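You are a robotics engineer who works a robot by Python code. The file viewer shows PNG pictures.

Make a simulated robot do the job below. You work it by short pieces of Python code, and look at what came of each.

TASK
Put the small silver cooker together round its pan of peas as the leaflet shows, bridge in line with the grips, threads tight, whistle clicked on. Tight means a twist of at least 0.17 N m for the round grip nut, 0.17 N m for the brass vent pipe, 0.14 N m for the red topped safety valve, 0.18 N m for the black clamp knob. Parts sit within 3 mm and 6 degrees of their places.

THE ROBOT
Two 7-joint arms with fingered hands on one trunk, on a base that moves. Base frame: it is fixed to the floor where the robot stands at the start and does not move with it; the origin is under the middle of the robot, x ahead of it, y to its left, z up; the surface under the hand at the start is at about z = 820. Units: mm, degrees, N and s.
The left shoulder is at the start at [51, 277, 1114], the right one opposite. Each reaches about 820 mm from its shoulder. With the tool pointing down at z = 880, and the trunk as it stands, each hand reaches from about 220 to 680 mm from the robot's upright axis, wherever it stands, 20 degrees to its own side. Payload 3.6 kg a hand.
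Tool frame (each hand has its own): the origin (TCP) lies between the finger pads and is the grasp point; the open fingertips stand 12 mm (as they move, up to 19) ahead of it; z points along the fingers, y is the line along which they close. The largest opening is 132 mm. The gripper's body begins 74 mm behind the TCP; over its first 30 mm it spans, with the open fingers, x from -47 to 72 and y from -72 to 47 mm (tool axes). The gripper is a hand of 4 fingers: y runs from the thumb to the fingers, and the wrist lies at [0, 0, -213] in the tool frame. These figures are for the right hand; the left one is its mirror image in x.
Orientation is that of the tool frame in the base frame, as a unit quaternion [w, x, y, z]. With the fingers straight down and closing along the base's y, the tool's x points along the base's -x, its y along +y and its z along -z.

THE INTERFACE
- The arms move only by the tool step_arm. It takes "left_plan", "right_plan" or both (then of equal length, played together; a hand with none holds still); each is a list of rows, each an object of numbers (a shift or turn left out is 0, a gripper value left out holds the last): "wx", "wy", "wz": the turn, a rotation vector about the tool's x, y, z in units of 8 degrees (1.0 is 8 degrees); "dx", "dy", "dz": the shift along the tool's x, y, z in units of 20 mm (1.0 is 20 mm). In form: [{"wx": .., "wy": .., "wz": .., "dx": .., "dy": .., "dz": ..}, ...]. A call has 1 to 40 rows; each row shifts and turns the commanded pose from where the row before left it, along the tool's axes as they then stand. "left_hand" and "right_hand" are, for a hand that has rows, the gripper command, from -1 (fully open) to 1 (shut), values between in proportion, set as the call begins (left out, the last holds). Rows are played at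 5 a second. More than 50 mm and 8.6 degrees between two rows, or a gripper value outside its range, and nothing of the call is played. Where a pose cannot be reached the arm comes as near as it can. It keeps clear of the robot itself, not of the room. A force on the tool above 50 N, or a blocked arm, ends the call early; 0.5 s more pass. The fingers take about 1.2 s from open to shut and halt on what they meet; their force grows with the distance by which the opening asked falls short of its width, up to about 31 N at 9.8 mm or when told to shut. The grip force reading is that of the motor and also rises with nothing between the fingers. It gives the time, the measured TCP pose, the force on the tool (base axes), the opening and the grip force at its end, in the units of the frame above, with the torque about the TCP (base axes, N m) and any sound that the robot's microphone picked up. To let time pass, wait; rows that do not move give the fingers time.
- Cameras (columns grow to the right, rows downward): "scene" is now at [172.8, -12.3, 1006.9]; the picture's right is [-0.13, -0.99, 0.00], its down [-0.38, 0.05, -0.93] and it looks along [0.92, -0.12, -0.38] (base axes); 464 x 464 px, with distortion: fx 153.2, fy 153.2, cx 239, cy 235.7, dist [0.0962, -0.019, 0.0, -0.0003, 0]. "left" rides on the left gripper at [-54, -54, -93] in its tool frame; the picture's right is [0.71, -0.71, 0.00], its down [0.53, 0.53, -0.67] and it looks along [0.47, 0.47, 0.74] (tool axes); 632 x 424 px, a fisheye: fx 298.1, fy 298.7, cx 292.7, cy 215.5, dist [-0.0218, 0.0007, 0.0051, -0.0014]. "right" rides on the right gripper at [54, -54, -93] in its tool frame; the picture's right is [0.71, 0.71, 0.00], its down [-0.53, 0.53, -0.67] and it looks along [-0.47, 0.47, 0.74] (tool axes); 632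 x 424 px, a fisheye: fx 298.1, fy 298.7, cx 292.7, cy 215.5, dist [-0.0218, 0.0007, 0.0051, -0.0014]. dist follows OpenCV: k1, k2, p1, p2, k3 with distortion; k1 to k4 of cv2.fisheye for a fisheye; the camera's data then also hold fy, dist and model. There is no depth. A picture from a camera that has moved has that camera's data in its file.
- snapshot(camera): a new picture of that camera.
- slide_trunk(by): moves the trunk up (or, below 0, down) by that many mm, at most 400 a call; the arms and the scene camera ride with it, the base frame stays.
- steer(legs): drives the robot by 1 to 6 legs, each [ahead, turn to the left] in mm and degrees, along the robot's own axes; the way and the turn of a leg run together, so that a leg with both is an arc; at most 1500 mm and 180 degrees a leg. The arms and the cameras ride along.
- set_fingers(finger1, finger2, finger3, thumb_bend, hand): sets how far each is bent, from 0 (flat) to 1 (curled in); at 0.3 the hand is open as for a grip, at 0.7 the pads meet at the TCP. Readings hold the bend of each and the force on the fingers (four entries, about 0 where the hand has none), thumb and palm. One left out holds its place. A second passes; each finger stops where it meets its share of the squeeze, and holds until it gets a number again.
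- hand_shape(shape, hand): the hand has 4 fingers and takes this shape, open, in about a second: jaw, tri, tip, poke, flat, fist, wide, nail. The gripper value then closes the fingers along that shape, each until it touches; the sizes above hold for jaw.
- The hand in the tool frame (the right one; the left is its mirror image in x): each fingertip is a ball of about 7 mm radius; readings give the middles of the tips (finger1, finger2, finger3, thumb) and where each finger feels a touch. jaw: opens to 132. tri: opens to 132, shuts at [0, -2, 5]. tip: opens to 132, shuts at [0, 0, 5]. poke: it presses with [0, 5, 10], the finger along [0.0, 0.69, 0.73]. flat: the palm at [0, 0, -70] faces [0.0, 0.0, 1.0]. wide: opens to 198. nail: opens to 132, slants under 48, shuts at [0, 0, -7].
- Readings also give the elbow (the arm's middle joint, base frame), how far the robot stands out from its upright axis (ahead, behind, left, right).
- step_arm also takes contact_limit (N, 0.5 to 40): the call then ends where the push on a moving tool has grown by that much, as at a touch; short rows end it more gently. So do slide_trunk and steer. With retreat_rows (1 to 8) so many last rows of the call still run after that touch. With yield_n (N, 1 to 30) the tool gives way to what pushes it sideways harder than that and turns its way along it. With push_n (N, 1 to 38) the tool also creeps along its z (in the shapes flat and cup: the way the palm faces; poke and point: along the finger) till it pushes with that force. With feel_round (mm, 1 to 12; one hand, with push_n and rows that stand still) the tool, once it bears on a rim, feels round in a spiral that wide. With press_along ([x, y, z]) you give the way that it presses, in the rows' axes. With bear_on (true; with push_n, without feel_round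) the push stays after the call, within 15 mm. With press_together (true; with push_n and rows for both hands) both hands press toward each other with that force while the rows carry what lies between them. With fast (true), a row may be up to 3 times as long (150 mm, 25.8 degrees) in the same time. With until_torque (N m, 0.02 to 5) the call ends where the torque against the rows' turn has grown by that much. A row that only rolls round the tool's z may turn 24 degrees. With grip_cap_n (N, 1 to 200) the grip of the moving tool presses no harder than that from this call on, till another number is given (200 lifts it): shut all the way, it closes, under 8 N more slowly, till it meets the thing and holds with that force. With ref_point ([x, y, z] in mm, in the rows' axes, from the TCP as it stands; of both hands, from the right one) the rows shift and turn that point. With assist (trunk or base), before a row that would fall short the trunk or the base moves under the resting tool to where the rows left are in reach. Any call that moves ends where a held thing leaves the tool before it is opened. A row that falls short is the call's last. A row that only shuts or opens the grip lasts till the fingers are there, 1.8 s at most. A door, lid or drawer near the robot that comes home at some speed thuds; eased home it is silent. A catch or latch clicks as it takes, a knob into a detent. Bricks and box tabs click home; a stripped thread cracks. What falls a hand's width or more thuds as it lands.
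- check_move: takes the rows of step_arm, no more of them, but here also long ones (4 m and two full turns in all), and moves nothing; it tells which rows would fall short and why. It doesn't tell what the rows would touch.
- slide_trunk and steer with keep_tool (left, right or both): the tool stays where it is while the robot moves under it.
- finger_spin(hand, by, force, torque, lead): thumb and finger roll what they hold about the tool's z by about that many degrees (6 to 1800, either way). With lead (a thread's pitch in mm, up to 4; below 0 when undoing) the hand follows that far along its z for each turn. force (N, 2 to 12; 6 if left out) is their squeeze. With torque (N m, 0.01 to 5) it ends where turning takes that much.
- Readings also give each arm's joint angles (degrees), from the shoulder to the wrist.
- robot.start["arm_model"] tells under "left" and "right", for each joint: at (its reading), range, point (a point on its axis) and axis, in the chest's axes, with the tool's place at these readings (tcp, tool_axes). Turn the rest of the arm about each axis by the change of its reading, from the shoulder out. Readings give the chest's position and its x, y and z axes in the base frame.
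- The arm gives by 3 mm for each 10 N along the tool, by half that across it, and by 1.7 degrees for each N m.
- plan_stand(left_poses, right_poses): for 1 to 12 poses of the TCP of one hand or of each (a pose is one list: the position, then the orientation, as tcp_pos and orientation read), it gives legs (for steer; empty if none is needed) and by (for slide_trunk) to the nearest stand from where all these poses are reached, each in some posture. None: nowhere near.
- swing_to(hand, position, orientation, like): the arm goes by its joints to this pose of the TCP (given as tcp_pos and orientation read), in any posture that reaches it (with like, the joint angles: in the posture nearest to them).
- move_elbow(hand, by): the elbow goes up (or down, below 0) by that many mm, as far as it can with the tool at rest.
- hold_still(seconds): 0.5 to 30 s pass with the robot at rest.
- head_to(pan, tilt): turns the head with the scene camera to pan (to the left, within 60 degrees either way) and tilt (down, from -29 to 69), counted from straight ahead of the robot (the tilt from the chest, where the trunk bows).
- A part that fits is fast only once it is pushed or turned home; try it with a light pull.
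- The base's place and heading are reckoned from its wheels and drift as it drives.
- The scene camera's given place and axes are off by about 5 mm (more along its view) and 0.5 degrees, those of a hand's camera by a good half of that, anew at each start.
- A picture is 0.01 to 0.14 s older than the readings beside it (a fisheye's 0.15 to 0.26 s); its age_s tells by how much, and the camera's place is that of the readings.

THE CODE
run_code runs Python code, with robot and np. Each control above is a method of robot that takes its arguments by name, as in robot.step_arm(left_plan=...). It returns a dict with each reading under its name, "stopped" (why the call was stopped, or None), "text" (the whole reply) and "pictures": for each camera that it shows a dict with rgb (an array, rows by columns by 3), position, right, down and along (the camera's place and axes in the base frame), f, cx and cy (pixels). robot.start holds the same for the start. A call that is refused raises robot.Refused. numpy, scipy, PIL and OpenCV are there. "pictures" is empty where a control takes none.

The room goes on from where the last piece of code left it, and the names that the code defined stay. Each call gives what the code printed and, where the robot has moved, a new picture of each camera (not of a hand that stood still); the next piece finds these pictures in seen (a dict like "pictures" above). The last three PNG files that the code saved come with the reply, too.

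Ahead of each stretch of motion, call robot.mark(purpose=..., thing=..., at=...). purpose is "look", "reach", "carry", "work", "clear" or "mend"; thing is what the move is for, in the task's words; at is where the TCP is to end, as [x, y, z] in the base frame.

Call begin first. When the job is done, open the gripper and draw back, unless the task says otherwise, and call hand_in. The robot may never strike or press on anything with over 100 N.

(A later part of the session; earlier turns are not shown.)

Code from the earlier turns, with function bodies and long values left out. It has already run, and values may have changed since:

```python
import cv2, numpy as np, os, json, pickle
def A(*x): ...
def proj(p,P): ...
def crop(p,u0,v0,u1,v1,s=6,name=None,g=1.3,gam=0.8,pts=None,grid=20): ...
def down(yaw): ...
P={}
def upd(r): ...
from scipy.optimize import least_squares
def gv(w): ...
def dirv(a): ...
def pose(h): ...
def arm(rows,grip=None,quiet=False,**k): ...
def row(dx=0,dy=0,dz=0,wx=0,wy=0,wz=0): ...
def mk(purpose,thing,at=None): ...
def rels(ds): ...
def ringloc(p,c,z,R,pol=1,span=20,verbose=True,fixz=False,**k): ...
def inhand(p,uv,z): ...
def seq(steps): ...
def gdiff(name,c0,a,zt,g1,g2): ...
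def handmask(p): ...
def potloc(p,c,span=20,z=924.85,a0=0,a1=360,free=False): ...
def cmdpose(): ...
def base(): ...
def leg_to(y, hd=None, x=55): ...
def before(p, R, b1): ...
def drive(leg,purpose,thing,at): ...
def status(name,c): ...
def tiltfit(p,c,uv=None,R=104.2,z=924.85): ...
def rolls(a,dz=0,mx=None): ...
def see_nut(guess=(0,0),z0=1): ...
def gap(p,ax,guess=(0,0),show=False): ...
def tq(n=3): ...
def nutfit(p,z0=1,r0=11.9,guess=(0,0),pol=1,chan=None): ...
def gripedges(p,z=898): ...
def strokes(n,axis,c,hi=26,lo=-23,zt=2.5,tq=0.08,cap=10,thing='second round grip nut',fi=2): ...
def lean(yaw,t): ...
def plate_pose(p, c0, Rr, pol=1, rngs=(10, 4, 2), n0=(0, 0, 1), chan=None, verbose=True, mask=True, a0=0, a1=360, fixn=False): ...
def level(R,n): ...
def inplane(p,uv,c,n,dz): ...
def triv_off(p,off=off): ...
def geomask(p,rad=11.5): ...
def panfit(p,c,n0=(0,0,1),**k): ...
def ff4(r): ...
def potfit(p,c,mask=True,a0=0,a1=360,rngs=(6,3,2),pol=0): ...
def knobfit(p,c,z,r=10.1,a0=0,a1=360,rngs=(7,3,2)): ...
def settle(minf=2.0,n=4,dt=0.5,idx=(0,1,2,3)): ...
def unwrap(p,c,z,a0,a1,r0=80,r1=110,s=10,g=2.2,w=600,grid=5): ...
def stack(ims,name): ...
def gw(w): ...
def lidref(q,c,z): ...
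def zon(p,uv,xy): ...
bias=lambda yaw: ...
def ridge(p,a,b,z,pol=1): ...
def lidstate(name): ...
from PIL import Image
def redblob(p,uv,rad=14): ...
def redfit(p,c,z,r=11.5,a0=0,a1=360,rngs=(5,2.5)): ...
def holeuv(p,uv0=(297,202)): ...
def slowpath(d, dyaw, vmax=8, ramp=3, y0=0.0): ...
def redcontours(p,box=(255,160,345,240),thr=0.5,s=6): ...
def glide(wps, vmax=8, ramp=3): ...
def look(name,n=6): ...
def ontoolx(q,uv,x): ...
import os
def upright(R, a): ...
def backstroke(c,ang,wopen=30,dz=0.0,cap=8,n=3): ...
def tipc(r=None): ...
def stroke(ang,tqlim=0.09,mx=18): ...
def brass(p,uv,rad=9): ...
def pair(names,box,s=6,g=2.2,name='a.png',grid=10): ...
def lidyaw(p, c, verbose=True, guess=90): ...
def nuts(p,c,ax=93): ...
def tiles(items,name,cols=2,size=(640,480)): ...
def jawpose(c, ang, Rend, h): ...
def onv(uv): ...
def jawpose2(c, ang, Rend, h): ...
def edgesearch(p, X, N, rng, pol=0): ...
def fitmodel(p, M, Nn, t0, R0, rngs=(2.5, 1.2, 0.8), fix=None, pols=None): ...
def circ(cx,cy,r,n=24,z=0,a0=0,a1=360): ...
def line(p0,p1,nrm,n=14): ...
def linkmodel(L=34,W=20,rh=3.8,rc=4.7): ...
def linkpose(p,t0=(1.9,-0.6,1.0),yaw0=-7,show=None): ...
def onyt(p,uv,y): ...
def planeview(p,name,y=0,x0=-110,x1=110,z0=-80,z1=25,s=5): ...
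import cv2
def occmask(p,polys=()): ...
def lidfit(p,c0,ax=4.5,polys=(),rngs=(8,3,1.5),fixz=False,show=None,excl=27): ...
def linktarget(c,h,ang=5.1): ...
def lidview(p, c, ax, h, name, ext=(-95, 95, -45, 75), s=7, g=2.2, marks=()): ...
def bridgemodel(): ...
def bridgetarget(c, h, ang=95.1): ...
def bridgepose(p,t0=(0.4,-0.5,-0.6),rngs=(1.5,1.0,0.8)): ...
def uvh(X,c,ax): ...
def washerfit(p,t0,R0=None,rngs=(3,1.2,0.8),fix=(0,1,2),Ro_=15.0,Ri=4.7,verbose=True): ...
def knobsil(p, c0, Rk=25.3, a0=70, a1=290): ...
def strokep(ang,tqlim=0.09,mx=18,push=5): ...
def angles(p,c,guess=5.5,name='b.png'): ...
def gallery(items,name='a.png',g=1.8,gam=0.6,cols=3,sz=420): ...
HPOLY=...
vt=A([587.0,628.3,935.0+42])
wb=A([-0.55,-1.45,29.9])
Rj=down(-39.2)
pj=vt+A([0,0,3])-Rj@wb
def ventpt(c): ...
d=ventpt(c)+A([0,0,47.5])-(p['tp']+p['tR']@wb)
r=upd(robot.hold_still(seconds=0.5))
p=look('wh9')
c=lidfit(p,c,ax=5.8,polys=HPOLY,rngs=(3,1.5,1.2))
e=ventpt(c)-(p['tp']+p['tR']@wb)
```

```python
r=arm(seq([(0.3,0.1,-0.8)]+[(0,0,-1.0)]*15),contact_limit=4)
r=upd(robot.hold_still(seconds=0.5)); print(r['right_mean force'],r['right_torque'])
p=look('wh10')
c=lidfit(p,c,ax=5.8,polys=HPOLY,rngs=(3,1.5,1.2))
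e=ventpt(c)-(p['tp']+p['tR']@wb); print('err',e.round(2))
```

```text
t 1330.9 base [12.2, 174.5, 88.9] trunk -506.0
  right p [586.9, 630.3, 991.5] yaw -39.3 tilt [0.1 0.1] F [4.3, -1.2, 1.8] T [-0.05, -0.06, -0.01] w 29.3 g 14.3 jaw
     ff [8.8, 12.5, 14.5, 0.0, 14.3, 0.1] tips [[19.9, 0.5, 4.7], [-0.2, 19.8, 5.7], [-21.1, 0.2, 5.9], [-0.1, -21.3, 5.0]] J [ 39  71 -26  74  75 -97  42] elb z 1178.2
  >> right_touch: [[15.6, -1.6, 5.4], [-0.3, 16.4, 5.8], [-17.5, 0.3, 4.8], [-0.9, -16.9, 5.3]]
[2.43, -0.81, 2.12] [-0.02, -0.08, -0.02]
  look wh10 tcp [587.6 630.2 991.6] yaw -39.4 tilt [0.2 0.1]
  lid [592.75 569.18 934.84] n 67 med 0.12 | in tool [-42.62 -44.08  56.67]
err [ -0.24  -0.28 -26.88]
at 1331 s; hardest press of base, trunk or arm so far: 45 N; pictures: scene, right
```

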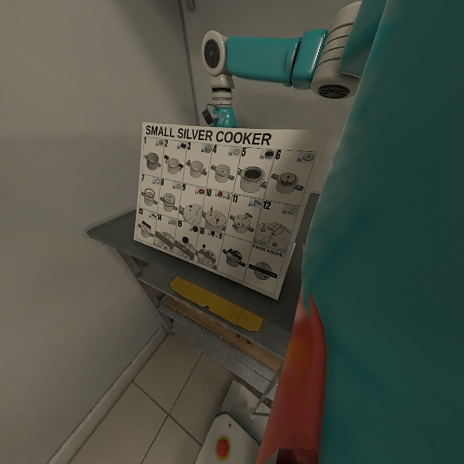

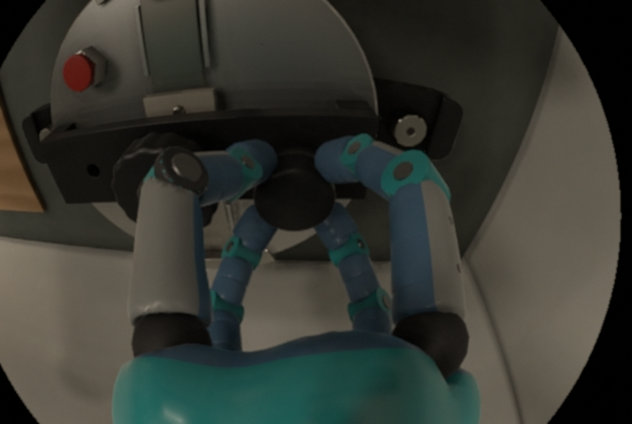

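```python
mk('work','whistle',[588,630,988.5])
r=arm(seq([(0.6,-0.2,0)]+[(0,0,-0.7)]*7),contact_limit=14)
print(r['text'][-600:])
r=upd(robot.hold_still(seconds=0.5)); print(r['right_mean force'],r['right_torque'],[k for k in r if 'sound' in k or 'hear' in k])
p=look('wh11')
c=lidfit(p,c,ax=5.8,polys=HPOLY,rngs=(3,1.5,1.2))
wc,wr=knobsil(p,p['tp']+p['tR']@A([-0.5,-1.5,-0.3]),Rk=16.5,a0=85,a1=275); print(wr,'in tool',(p['tR'].T@(wc-p['tp'])).round(2))
e=ventpt(c)-(p['tp']+p['tR']@wb); print('err',e.round(2))
```

```text
t 1333.5 base [12.2, 174.5, 88.9] trunk -506.0
  right p [588.7, 630.4, 990.2] yaw -39.5 tilt [0.2 0.4] F [2.8, -0.2, 7.7] T [-0.02, -0.05, 0.01] w 29.8 g 13.8 jaw
     ff [9.6, 12.8, 15.2, 0.0, 14.5, 0.1] tips [[19.9, 0.5, 4.7], [0.0, 20.2, 5.1], [-21.1, 0.2, 5.9], [-0.1, -21.3, 5.0]] J [ 38  71 -26  74  75 -97  42] elb z 1176.7
  >> right_touch: [[16.5, -0.6, 4.7], [-0.4, 15.9, 6.4], [-16.7, 0.2, 5.1], [-0.8, -17.1, 4.4]]
  >> heard: snap
, -0.6, 4.7], [-0.4, 15.9, 6.4], [-16.7, 0.2, 5.1], [-0.8, -17.1, 4.4]]
right_joint angles: [38.5, 71.2, -25.7, 73.8, 75.3, -96.7, 41.9]
right_elbow: [571.7, 338.7, 1176.7]
right joints allow a turn about the tool's z of: [140.0, -210.0]
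trunk travel left (down, up): [-506.0, 170.0]
robot x, y, heading: [12.2, 174.5, 88.9]
stands out: [512.0, 250.0, 621.0, 633.0]
chest position: [13.8, 177.1, 1228.6]
chest axes: [[0.018, 0.9998, -0.0093], [-0.9998, 0.018, -0.0003], [-0.0001, 0.0093, 1.0]]
head pan, tilt: [-59.9, 38.0]
heard: snap
hardest press of base, trunk or arm so far: 45 N
stops so far: 1
[2.33, -0.01, 7.75] [-0.01, -0.06, -0.01] []
  look wh11 tcp [588.6 630.2 990.4] yaw -39.4 tilt [0.2 0.5]
  lid [593.18 569.83 934.87] n 69 med 0.13 | in tool [-42.02 -44.22  55.04]
16.507705332012478 in tool [-0.72 -0.89 -0.3 ]
err [ -0.86   0.15 -25.63]
at 1334 s; hardest press of base, trunk or arm so far: 45 N; pictures: scene
```

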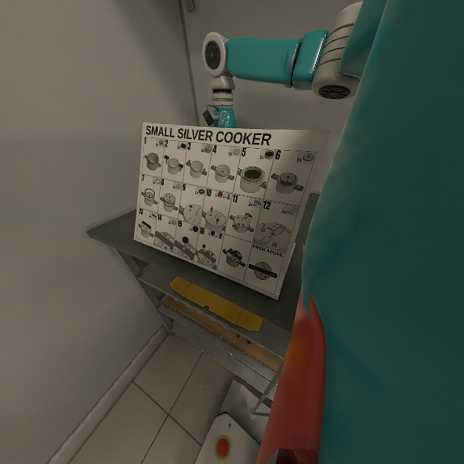

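```python
r=arm(seq([(0.2,0,1.2),(0,0,1.1),(0,0,0)]),quiet=True)
r=upd(robot.hold_still(seconds=0.5)); print(r['right_mean force'],pose('right')[0])
r=arm(seq([(0,0,0.4)]*8),contact_limit=3.0)
r=upd(robot.hold_still(seconds=1.0)); print(r['right_mean force'],pose('right')[0])
p=look('wh12')
c=lidfit(p,c,ax=5.8,polys=HPOLY,rngs=(3,1.5,1.2))
e=ventpt(c)-(p['tp']+p['tR']@wb); print('err',e.round(2))
```

```text
[0.67, -0.71, 5.43] [588.8 630.5 990.4]
t 1337.6 base [12.2, 174.5, 88.9] trunk -505.0
  right p [588.8, 630.2, 990.6] yaw -39.4 tilt [0.2 0.2] F [1.1, 1.4, 2.1] T [0.04, -0.04, 0.0] w 29.9 g 13.6 jaw
     ff [9.7, 12.3, 13.9, 0.0, 13.6, 0.1] tips [[19.9, 0.5, 4.7], [0.0, 20.2, 5.1], [-21.1, 0.2, 5.9], [-0.1, -21.3, 5.0]] J [ 38  71 -26  74  75 -97  42] elb z 1176.0
  >> right_touch: [[16.2, 0.0, 4.5], [0.2, 15.9, 5.8], [-16.9, -0.2, 4.2], [-0.4, -17.3, 5.1]]
  >> stopped in row 7 (right hand): the force on the tool changed by as much as was asked; the commanded pose now lies on the row's line, as far along as the tool got
[1.28, 1.96, 2.1] [588.7 630.1 990.5]
  look wh12 tcp [588.3 629.5 990.6] yaw -39.4 tilt [0.1 0.2]
  lid [592.85 569.4  934.79] n 69 med 0.16 | in tool [-41.67 -43.8   55.61]
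err [ -0.88   0.58 -25.92]
at 1339 s; hardest press of base, trunk or arm so far: 45 N; pictures: scene
```

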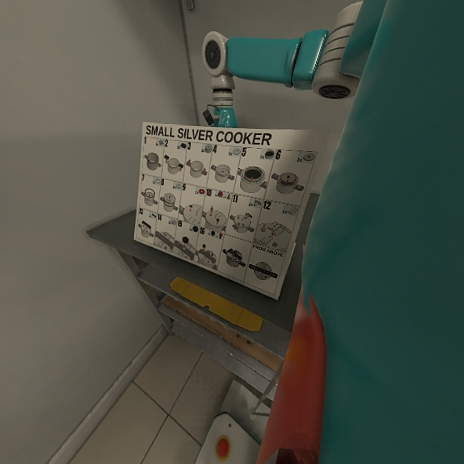

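```python
r=arm(seq([(0,0.1,0.35)]*12),contact_limit=5.0,quiet=True); print(r['stopped'],r.get('heard'))
r=upd(robot.hold_still(seconds=1.0)); print(r['right_mean force'],pose('right')[0])
p=look('wh13')
c=lidfit(p,c,ax=5.8,polys=HPOLY,rngs=(3,1.5,1.2))
e=ventpt(c)-(p['tp']+p['tR']@wb); print('err',e.round(2))
```

```text
stopped in row 12 (right hand): the force on the tool changed by as much as was asked; the commanded pose now lies on the row's line, as far along as the tool got None
[-0.18, -2.75, -1.73] [588.3 630.2 990.6]
  look wh13 tcp [588.1 630.6 991.1] yaw -39.3 tilt [0.1 0.2]
  lid [592.4  569.95 934.9 ] n 68 med 0.19 | in tool [-41.77 -44.42  56.07]
err [ -1.09   0.03 -26.33]
at 1342 s; hardest press of base, trunk or arm so far: 45 N; pictures: scene
```

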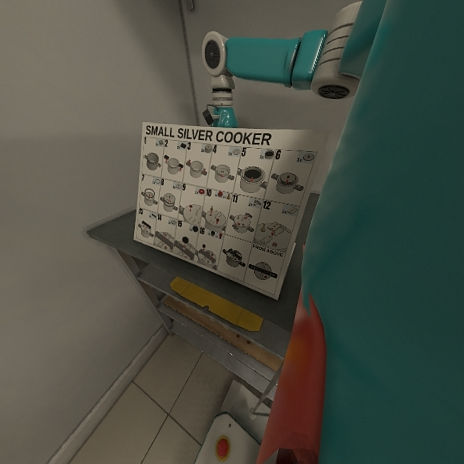

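```python
r=arm(seq([(0,-0.3,0.35),(0,-0.3,0.35),(0,-0.1,0.35),(0,0,0.35),(0,0,0.3)])+[row()],quiet=True); print(r['stopped'],r.get('heard'))
r=upd(robot.hold_still(seconds=1.0)); print(r['right_mean force'],pose('right')[0])
p=look('wh14')
c=lidfit(p,c,ax=5.8,polys=HPOLY,rngs=(3,1.5,1.2))
e=ventpt(c)-(p['tp']+p['tR']@wb); print('err',e.round(2))
```

```text
None None
[-1.18, -0.18, -5.29] [588.8 630.1 990.9]
  look wh14 tcp [588.6 630.1 991.7] yaw -39.4 tilt [0.1 0.1]
  lid [592.63 569.65 935.25] n 68 med 0.14 | in tool [-41.52 -44.26  56.32]
err [ -1.29   0.27 -26.51]
at 1345 s; hardest press of base, trunk or arm so far: 45 N; pictures: scene
```

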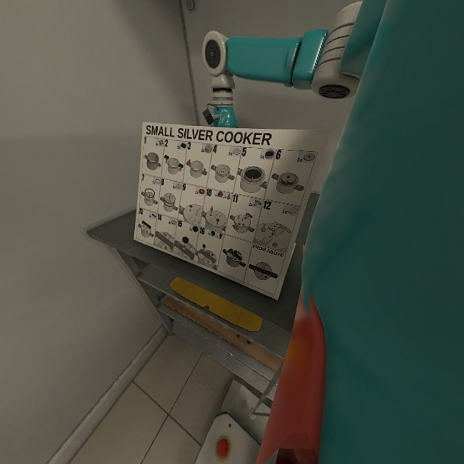

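```python
r=arm(seq([(-0.2,0,-1.3),(-0.1,0,-1.3),(0,0,0)]),quiet=True); print(r['right_force'],r.get('heard'))
mk('clear','whistle',[600,545,1030])
r=arm([row()]*3,grip=gv(44),quiet=True); print(r['stopped'],ff4(r),r['right_width'],r.get('heard'))
p0,R0=pose('right')
r=arm(glide([(p0+A([0,0,30]),R0),(A([592,600,1030]),down(-39)),(A([600,540,1030]),down(-39))],vmax=13,ramp=2)+[row()]*2)
p=look('wh15')
crop(p,0,0,632,424,s=2,name='a.png',g=2.2,grid=1000)
```

```text
[0.3, 1.1, 1.2] None
None [0.  0.  0.  0.1] 45.3 None
t 1350.7 base [12.2, 174.5, 88.9] trunk -505.0
  right p [599.3, 540.6, 1030.6] yaw -38.9 tilt [0.1 0.1] F [0.4, 0.4, -0.3] T [-0.01, 0.0, -0.01] w 45.1 g 0.1 jaw
     ff [0.0, 0.1, 0.0, 0.1, 0.0, 0.1] tips [[29.4, 0.9, 4.9], [0.6, 28.0, 5.2], [-28.4, 0.1, 4.7], [0.3, -29.2, 4.3]] J [ 16  88 -11  93  89 -94  46] elb z 1229.3
  >> left_mean force: [0.12, 0.17, -0.17]
  >> right_mean force: [0.11, -0.1, 0.13]
  look wh15 tcp [ 598.8  540.4 1030.7] yaw -38.9 tilt [0.1 0.2]
at 1351 s; hardest press of base, trunk or arm so far: 45 N; pictures: scene, right, a.png
```

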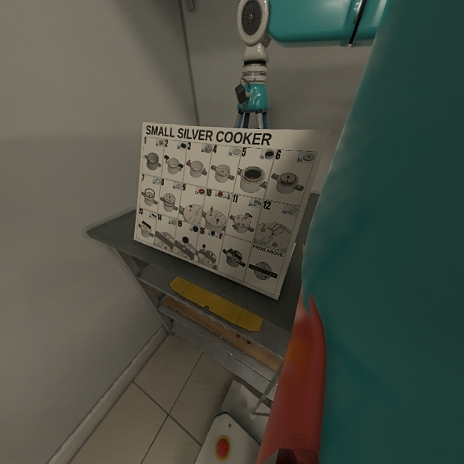

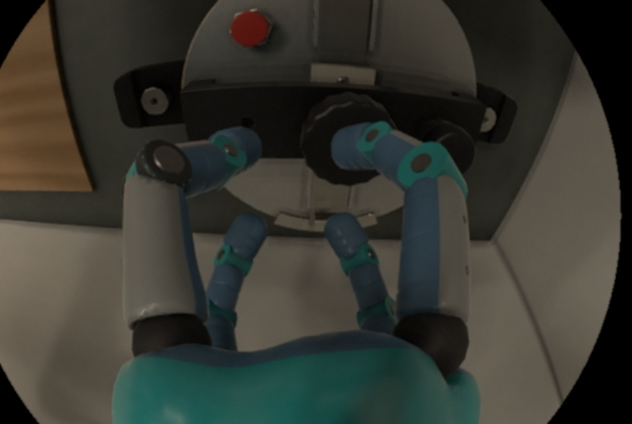

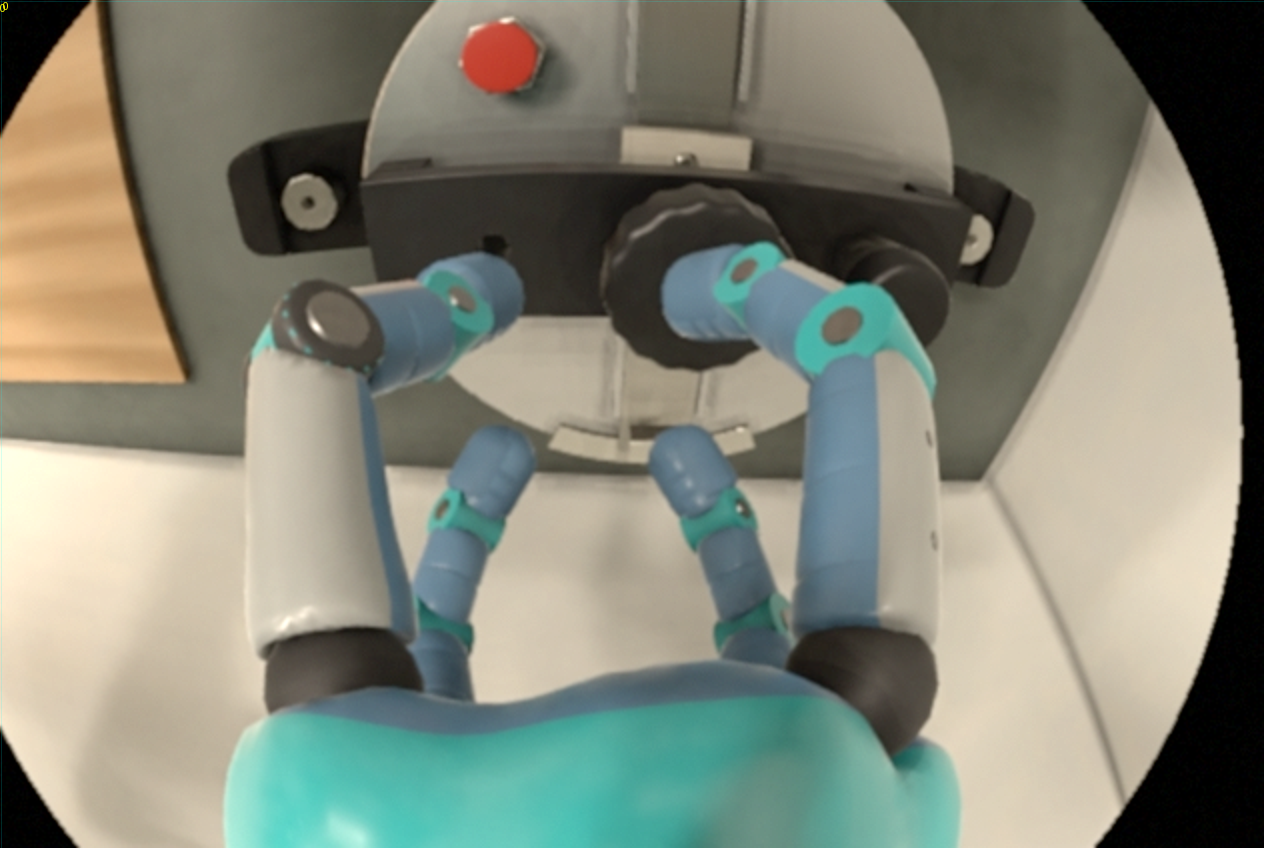

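```python
def cyloverlay(k,xy,rings,name,hw=22,s=None,g=1.3):
    q=P[k]; X=A([xy[0],xy[1],850.]); uv=proj(q,X); d=np.linalg.norm(X-q['position']); h=int(q['f']*hw/d*1.15)
    t=np.radians(np.arange(0,360,12)); pts=np.vstack([np.c_[xy[0]+r*np.cos(t),xy[1]+r*np.sin(t),0*t+z] for r,z in rings])
    crop(q,int(uv[0])-h,int(uv[1])-h,int(uv[0])+h,int(uv[1])+h,s=s or int(620/(2*h)),name=name,g=g,pts=pts,grid=1000)
# triangulate the head's top in two frames
def redtop(k,guess):
    q=P[k]; im=q['rgb'].astype(float); uv=proj(q,A(guess)); m=(im[...,0]>1.9*im[...,1])&(im[...,0]>70)
    n,lab=cv2.connectedComponents(m.astype('uint8')); ys,xs=np.nonzero(m); i=np.argmin((xs-uv[0])**2+(ys-uv[1])**2); return lab==lab[ys[i],xs[i]]
def silfit(ks,x0):
    # fit a cylinder (x,y,ztop,zbot,R) to red silhouettes
    C=[]
    for k in ks:
        m=redtop(k,[x0[0],x0[1],853]).astype('uint8'); big=cv2.resize(cv2.GaussianBlur(m.astype('float32'),(3,3),0.7),None,fx=4,fy=4,interpolation=cv2.INTER_CUBIC)>0.5
        cn=max(cv2.findContours(big.astype('uint8'),cv2.RETR_EXTERNAL,cv2.CHAIN_APPROX_NONE)[0],key=len)[::6,0,:]; C.append((cn+0.5)/4-0.5)
    t=np.radians(np.arange(0,360,6))
    def f(x):
        e=[]
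        for k,cn in zip(ks,C):
            pts=np.vstack([np.c_[x[0]+r*np.cos(t),x[1]+r*np.sin(t),0*t+z] for r,z in ((x[4]-0.8,x[2]),(x[4],x[2]-0.8),(x[4],x[3]))])
            H=cv2.convexHull(proj(P[k],pts).astype('float32')); e+= [cv2.pointPolygonTest(H,(float(a),float(b)),True) for a,b in cn]
        return np.array(e)
    s=least_squares(f,x0,loss='soft_l1',diff_step=1e-4,x_scale=1); return s.x.round(2),np.median(abs(s.fun))
for ks,x0 in ((['sv0','sv1','sv2'],[356,-305,858,849,7.2]),(['l0','l6'],[349,-293,858,849,7.2])):
    print(ks,silfit(ks,A(x0)))
```

```text
['sv0', 'sv1', 'sv2'] (array([ 355.43, -304.4 ,  855.36,  854.55,    7.46]), np.float64(1.3482046146955342))
['l0', 'l6'] (array([ 349.43, -296.14,  861.8 ,  852.89,    6.89]), np.float64(0.7846523858556114))
at 1351 s; hardest press of base, trunk or arm so far: 45 N; pictures: none, as the robot has not moved
```

```python
ims=[]
for k,xy in (('sv1',(355.7,-304.6)),('sv2',(355.7,-304.6)),('l6',(349.4,-294.5)),('l5',(349.4,-294.5))):
    cyloverlay(k,xy,[(7.1,859),(7.1,849),(11,849),(11,829)],'t.png',hw=24); ims.append(Image.open('t.png').copy().resize((620,620)))
W=Image.new('RGB',(1240,1240))
for i,im in enumerate(ims): W.paste(im,(620*(i%2),620*(i//2)))
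W.save('a.png'); os.remove('t.png')
```

```text
at 1351 s; hardest press of base, trunk or arm so far: 45 N; pictures: a.png
```

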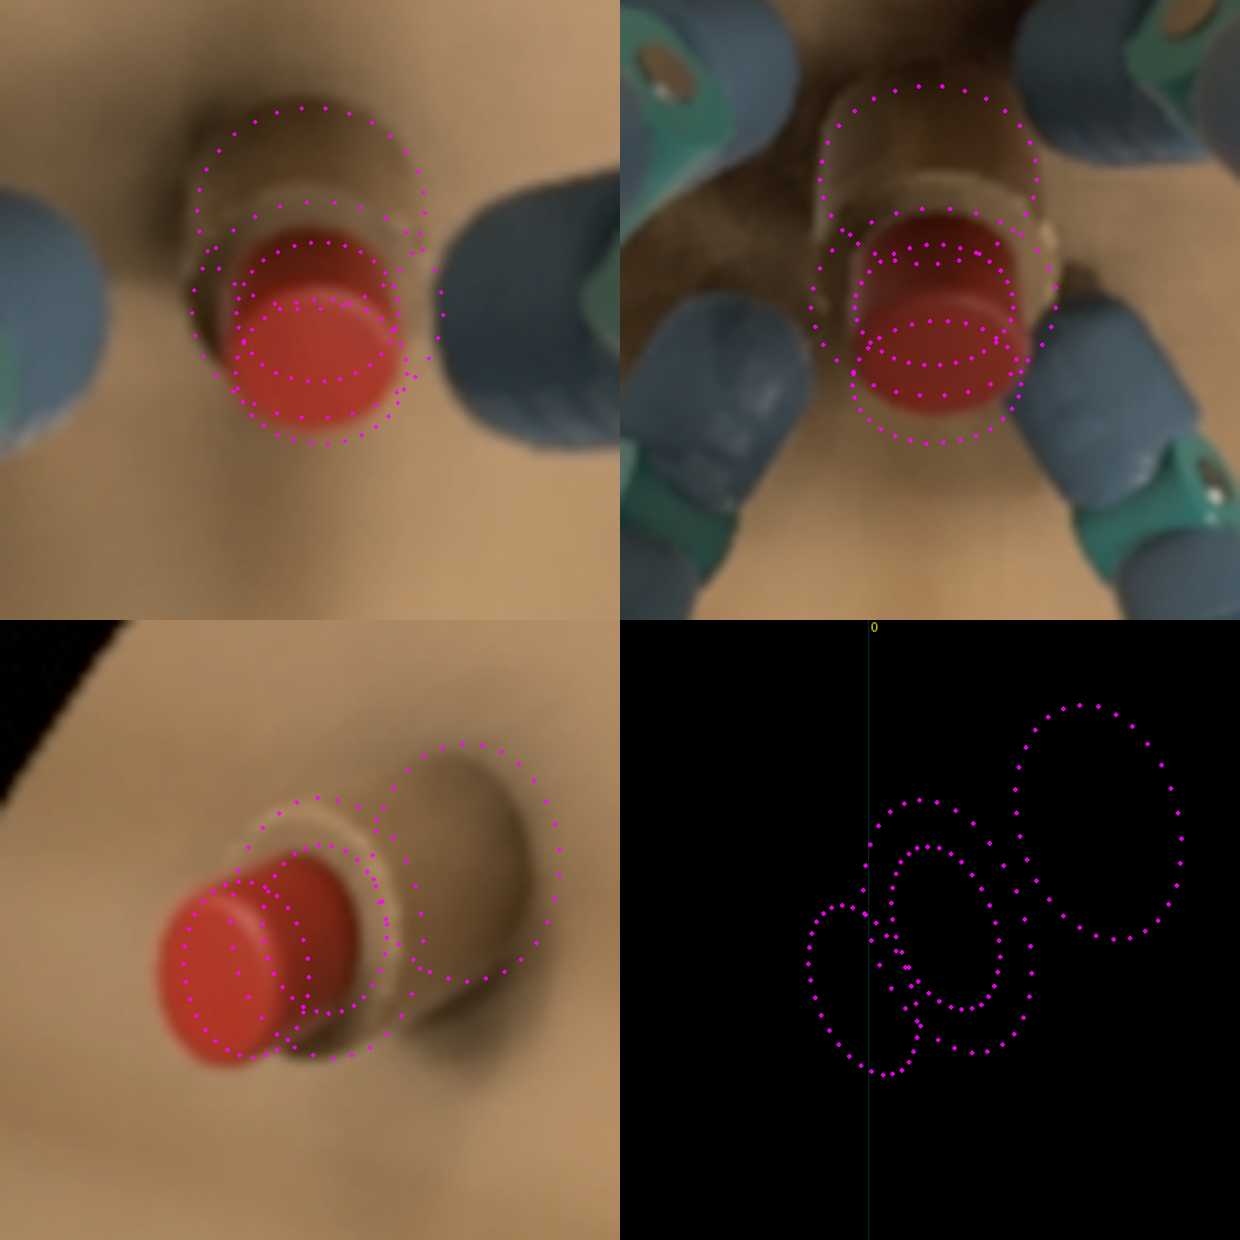

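```python
import inspect
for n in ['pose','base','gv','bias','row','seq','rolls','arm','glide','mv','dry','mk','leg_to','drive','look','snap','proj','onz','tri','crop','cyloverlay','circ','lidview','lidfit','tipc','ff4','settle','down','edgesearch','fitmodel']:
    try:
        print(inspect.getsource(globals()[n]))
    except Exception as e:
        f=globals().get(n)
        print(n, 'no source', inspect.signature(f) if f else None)
print(list(P.keys())[-40:])
print(pose('right'), base())
```

```text
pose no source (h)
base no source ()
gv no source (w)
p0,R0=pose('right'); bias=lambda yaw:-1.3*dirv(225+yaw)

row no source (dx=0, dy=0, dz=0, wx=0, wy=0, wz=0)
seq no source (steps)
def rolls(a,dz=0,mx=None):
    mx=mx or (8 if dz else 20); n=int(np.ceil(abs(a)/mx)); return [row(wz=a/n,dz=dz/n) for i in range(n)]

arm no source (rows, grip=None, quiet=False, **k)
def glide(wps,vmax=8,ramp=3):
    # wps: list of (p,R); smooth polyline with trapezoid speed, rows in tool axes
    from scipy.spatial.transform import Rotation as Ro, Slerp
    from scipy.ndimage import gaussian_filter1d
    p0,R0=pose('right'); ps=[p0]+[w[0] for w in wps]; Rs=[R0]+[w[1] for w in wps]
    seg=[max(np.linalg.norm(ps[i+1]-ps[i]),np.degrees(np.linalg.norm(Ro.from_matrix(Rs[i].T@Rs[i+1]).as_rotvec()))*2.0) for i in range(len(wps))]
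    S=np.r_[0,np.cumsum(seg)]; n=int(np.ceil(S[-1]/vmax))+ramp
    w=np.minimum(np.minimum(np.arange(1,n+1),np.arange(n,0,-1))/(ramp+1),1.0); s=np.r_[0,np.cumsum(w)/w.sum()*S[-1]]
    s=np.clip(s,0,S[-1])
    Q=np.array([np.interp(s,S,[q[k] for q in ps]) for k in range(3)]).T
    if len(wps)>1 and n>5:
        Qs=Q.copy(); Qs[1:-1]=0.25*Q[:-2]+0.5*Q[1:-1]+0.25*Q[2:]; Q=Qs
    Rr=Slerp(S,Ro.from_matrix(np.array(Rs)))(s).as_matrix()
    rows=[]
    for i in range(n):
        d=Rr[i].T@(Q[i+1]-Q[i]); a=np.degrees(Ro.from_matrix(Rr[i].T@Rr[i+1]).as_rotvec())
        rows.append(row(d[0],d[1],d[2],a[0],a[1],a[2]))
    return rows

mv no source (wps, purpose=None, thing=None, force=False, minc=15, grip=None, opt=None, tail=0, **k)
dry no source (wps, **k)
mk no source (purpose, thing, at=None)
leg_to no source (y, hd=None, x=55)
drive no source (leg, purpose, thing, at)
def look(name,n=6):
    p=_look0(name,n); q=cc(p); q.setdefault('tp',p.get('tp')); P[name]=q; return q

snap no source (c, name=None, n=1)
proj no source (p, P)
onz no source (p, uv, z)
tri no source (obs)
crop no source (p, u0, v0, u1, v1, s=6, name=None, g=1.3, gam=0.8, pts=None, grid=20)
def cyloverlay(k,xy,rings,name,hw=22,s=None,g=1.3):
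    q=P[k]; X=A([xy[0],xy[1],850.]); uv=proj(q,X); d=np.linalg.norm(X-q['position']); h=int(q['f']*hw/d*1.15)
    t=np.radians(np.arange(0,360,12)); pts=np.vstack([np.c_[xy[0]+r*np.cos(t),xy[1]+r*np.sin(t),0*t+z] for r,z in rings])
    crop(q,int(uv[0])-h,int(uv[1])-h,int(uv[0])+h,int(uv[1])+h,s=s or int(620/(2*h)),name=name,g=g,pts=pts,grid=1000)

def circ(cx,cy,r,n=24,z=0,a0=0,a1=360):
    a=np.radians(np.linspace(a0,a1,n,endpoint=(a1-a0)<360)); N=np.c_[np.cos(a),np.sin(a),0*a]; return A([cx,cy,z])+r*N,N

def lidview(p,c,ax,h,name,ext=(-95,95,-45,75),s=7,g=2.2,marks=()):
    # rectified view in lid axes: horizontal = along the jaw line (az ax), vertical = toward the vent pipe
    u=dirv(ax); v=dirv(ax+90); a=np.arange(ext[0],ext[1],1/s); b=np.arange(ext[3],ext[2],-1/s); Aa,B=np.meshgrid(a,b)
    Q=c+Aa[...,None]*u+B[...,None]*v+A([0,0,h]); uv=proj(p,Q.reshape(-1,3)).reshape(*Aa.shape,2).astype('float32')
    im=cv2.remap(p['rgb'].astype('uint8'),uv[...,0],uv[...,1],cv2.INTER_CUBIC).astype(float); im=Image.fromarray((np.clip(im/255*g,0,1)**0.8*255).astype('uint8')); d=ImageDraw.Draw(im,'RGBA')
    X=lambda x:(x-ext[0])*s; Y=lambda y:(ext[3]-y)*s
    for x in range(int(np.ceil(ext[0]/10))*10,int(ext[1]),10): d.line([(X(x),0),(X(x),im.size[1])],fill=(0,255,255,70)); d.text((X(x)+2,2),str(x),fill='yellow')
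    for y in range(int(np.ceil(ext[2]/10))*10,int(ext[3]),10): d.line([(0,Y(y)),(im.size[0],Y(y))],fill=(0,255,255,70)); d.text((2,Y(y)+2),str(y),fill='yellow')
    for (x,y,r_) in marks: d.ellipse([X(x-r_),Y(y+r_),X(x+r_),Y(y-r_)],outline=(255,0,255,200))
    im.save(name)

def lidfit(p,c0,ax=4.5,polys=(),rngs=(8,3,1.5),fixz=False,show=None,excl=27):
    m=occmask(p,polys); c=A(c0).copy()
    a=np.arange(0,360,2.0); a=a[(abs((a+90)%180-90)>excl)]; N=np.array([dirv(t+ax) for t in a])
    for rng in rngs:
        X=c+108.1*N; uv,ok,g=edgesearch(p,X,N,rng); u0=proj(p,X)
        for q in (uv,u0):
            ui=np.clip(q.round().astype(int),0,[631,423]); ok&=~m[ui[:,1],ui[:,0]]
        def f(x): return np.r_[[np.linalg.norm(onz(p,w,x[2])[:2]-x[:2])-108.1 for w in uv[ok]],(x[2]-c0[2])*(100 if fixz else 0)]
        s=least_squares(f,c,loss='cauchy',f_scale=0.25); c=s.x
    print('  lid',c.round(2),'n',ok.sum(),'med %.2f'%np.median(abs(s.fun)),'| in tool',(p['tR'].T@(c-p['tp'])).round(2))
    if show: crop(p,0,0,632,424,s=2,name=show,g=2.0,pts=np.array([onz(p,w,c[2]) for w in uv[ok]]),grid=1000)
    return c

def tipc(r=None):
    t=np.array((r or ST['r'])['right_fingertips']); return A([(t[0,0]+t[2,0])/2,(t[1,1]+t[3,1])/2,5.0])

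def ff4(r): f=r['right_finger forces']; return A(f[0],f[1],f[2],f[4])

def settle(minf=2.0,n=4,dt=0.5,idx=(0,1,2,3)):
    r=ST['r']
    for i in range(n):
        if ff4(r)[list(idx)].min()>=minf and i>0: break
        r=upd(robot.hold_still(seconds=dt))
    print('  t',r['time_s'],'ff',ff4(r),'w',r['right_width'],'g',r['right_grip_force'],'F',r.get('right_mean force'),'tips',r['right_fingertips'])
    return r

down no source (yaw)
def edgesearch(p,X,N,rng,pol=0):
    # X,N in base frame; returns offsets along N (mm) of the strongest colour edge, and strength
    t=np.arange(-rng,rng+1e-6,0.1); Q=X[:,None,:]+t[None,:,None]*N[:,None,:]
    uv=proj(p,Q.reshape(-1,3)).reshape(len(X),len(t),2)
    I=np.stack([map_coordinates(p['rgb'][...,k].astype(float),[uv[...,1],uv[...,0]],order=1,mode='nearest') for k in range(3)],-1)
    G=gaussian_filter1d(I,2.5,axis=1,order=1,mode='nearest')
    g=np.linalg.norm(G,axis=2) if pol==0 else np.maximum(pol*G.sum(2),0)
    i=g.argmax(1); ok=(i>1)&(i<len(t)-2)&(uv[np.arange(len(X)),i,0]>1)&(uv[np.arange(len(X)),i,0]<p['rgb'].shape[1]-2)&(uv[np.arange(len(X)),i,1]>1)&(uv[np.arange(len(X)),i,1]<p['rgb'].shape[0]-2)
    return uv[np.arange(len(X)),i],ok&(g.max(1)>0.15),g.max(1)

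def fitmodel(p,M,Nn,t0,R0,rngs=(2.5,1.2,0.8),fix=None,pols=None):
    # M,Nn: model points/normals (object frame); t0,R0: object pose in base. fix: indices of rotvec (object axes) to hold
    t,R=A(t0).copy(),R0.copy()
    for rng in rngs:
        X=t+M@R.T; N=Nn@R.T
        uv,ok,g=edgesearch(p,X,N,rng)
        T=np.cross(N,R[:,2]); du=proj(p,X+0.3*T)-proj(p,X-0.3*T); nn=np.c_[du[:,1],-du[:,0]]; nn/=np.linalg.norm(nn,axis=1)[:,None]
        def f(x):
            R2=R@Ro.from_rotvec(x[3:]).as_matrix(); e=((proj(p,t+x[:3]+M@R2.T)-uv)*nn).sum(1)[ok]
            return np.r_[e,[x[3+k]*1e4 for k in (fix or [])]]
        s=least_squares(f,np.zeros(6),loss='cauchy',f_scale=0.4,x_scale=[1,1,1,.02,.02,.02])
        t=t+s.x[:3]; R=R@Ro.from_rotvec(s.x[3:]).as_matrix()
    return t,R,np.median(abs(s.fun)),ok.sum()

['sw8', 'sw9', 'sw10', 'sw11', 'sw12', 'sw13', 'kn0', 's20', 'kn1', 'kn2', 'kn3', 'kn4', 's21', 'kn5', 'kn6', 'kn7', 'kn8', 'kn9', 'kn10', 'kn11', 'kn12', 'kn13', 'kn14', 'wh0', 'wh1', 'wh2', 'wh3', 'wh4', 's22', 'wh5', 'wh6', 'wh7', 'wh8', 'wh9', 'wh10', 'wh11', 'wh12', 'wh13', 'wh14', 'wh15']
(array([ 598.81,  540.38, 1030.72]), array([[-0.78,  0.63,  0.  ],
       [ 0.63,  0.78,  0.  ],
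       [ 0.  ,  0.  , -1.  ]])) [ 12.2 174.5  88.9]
at 1351 s; hardest press of base, trunk or arm so far: 45 N; pictures: none, as the robot has not moved
```

```python
print([k for k in P.keys()])
for k in ['sv1','sv2','l6']:
    q=P[k]; print(k,q['position'].round(1),q.get('tp'), proj(q,A([350,-296,855.])).round(0))
Image.fromarray(P['sv1']['rgb'].astype('uint8')).resize((1264,848)).save('a.png')
Image.fromarray(P['wh15']['rgb'].astype('uint8')).resize((1264,848)).save('b.png')
import os; print(sorted(os.listdir('.')))
```

```text
['s0_scene', 's0_right', 's0_left', 's1', 's2', 's3', 'lf1', 'lf2', 'lf3', 's4', 'p1', 'p2', 'b1', 's5', 'b1tip', 'gA1', 'gA2', 'gA3', 'gA4', 'gA5', 'fA1', 'fA2', 'fA3', 'fA4', 'fA5', 'fA6', 'pot3', 'gB1', 'gB2', 'gB3', 'gB4', 'nB1', 'nB2', 'nB3', 'nB4', 'nB5', 'pot4', 'b2', 'n1a', 'n1b', 'n1c', 'n1d', 'fN1', 'fN2', 'fN3', 'fN4', 'fN5', 'fN6', 'fN7', 'fN8', 'fN9', 'fN10', 'fN11', 'fN12', 'fN13', 'fN14', 'fN15', 'fN16', 'fN17', 'fN18', 'fN19', 'pot5', 'b3', 'n2a', 'n2b', 'n2c', 'n2d', 'n2e', 'nN1', 'nN2', 'nN3', 'nN4', 'nN5', 'nN6', 'nN7', 'pot6', 't0', 's6', 't1', 's7', 't2', 't3', 's8', 't4', 't5', 't6', 't7', 't8', 't9', 't10', 't11', 't12', 't13', 't14', 't15', 't16', 't17', 't18', 't19', 't20', 't21', 'pot7', 'pn0', 'pn1', 'pn2', 'pn3', 'pn4', 'pn5', 'pn7', 's9', 'pn8', 'pn9', 'pn10', 'pn11', 'pn12', 'pn13', 'pn14', 'pn15', 'pn16', 'pot8', 'pl0', 'pl1', 'pl2', 'pl3', 'pl4', 'pl5', 'pl6', 'pl7', 'pot9', 'g0', 's10', 'g1', 'g2', 'g3', 'g4', 'g5', 'g6', 'g7', 'g8', 'g9', 'g10', 'g11', 'pot10', 'L0', 's11', 'L1', 'L2', 'L3', 'L4', 'L5', 'L6', 'L7', 'pot11', 's0', 's12', 'w0', 'w1', 'w2', 'w3', 'w4', 'w5', 'w6', 'w7', 'w8', 'w9', 'w10', 'w11', 'w12', 'w13', 'w14_0', 'w14_1', 'w14_2', 'w15', 'w16', 'w17', 'w18', 'w19', 'w20', 'w21', 'w22', 'w23',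 'v0', 'v1', 'v2', 'v3', 'v4', 'v5', 'v6', 'v7', 'v8', 'v9', 'v10', 'v11', 'v12', 'v13', 'v14', 'v15', 'v16', 'v17', 'v18', 'v19', 'v20', 'v21', 'sv0', 'sv1', 'sv2', 'sv3', 'sv4', 'sv5', 'sv6', 'sv7', 'sv8', 'sv9', 'sv10', 'sv11', 's13', 'sv12', 'sv13', 'sv14', 'sv15', 'sv16', 'sv17', 'sv18', 'sv19', 'sv20', 'sv21', 'sv22', 'ld0', 'ld1', 'ld2', 'ld3', 'ld4', 'ld5', 'j0', 's14', 'j1', 'j2', 'j3', 'j4', 'j5', 'j6', 'j7', 'j8', 'j9', 'j10', 'j11', 's15', 'j12', 's16', 'k0', 'k1', 'k2', 'k3', 'k4', 'k5', 'k6', 'k7', 'k8', 'k9', 'k10', 'k11', 'k12', 's17', 'l0', 'l1', 'l2', 'l3', 'l4', 'l5', 'l6', 'l7', 'l8', 'l9', 'l10', 'l11', 'l12', 'l13', 'l14', 'l15', 'b10', 's18', 'b11', 'b12', 'b13', 'b14', 'b15', 'b16', 'b17', 'b18', 'b19', 'b20', 'sw0', 's19', 'sw1', 'sw2', 'sw3', 'sw4', 'sw5', 'sw6', 'sw7', 'sw8', 'sw9', 'sw10', 'sw11', 'sw12', 'sw13', 'kn0', 's20', 'kn1', 'kn2', 'kn3', 'kn4', 's21', 'kn5', 'kn6', 'kn7', 'kn8', 'kn9', 'kn10', 'kn11', 'kn12', 'kn13', 'kn14', 'wh0', 'wh1', 'wh2', 'wh3', 'wh4', 's22', 'wh5', 'wh6', 'wh7', 'wh8', 'wh9', 'wh10', 'wh11', 'wh12', 'wh13', 'wh14', 'wh15']
sv1 [ 362.1 -385.7  989.8] [ 359.98 -307.91  894.69] [314. 173.]
sv2 [ 359.4 -382.3  940.4] [ 357.84 -304.67  845.05] [316. 235.]
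l6 [ 289.7 -191.5  975.8] [ 359.35 -157.34  880.45] [51. 69.]
['.link', '.mark', '.new', '.shown', 'a.png', 'b.png', 'c.png', 'h10.py', 'h2.py', 'h3.py', 'h4.py', 'h5.py', 'h6.py', 'h7.py', 'h8.py', 'h9.py', 'helpers.py', 'now.json', 'pics', 'printed.txt', 's_left.png', 's_right.png', 's_scene.png']
at 1351 s; hardest press of base, trunk or arm so far: 45 N; pictures: a.png, b.png
```

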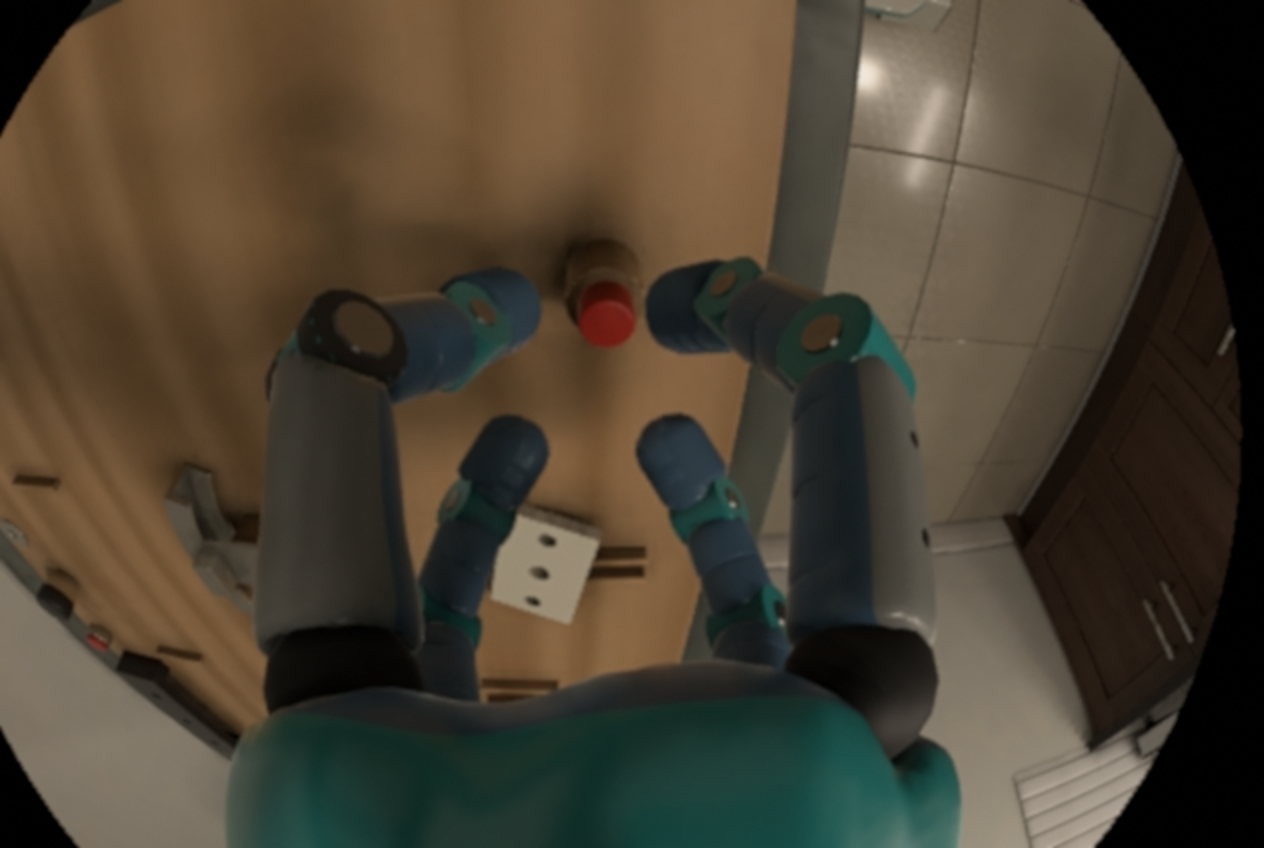

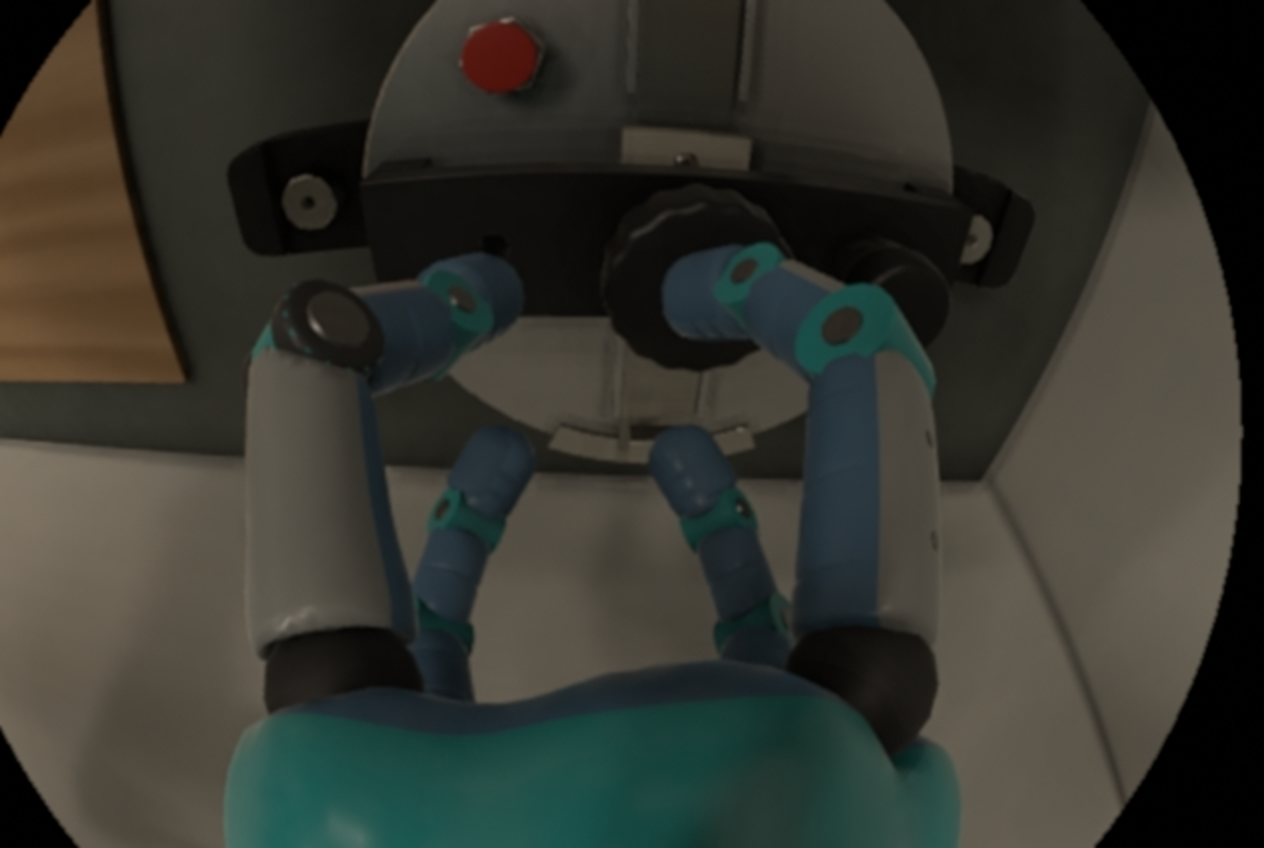

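```python
for k in ['lf1','lf2','lf3','p1','p2']:
    print(k,P[k]['position'].round(0),P[k]['rgb'].shape)
print(sorted(os.listdir('pics'))[:80])
Image.fromarray(P['lf3']['rgb'].astype('uint8')).resize((1896,1272),Image.LANCZOS).save('a.png')
ims=[]
for k in ['sv2','sv3','sv4','sv5','sv6','sv7','sv8','sv9']:
    q=P[k]; print(k,q['tp'].round(1))
    im=np.clip(q['rgb'][140:300,230:390].astype(float)/255*1.8,0,1)**0.8*255
    ims.append(np.array(Image.fromarray(im.astype('uint8')).resize((480,480),Image.LANCZOS)))
Image.fromarray(np.vstack([np.hstack(ims[:4]),np.hstack(ims[4:])])).save('b.png')
```

```text
lf1 [ 260.  369. 1077.] (424, 632, 3)
lf2 [ 266.  491. 1080.] (424, 632, 3)
lf3 [ 250.  556. 1075.] (424, 632, 3)
p1 [ 592.  442. 1249.] (424, 632, 3)
p2 [ 636.  358. 1172.] (424, 632, 3)
['000_left.json', '000_left.png', '000_right.json', '000_right.png', '000_scene.json', '000_scene.png', '001_left.json', '001_left.png', '001_right.json', '001_right.png', '001_scene.json', '001_scene.png', '003_scene.json', '003_scene.png', '004_left.json', '004_left.png', '004_right.json', '004_right.png', '004_scene.json', '004_scene.png', '006_left.json', '006_left.png', '006_right.json', '006_right.png', '006_scene.json', '006_scene.png', '011_left.json', '011_left.png', '011_right.json', '011_right.png', '011_scene.json', '011_scene.png', '015_left.json', '015_left.png', '015_right.json', '015_right.png', '015_scene.json', '015_scene.png', '021_left.json', '021_left.png', '021_right.json', '021_right.png', '021_scene.json', '021_scene.png', '023_scene.json', '023_scene.png', '024_scene.json', '024_scene.png', '025_scene.json', '025_scene.png', '026_left.json', '026_left.png', '026_right.json', '026_right.png', '026_scene.json', '026_scene.png', '029_scene.json', '029_scene.png',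 '030_scene.json', '030_scene.png', '031_scene.json', '031_scene.png', '032_scene.json', '032_scene.png', '035_left.json', '035_left.png', '035_right.json', '035_right.png', '035_scene.json', '035_scene.png', '037_left.json', '037_left.png', '038_left.json', '038_left.png', '039_left.json', '039_left.png', '040_left.json', '040_left.png', '041_left.json', '041_left.png']
sv2 [ 357.8 -304.7  845.1]
sv3 [ 357.9 -303.5  845.2]
sv4 [ 359.1 -303.6  868.8]
sv5 [ 357.4 -304.8  846.8]
sv6 [735.4 -50.4 961.8]
sv7 [784.2 -14.  877. ]
sv8 [777.7 -14.4 846. ]
sv9 [778.3 -14.5 844.2]
at 1351 s; hardest press of base, trunk or arm so far: 45 N; pictures: a.png, b.png
```

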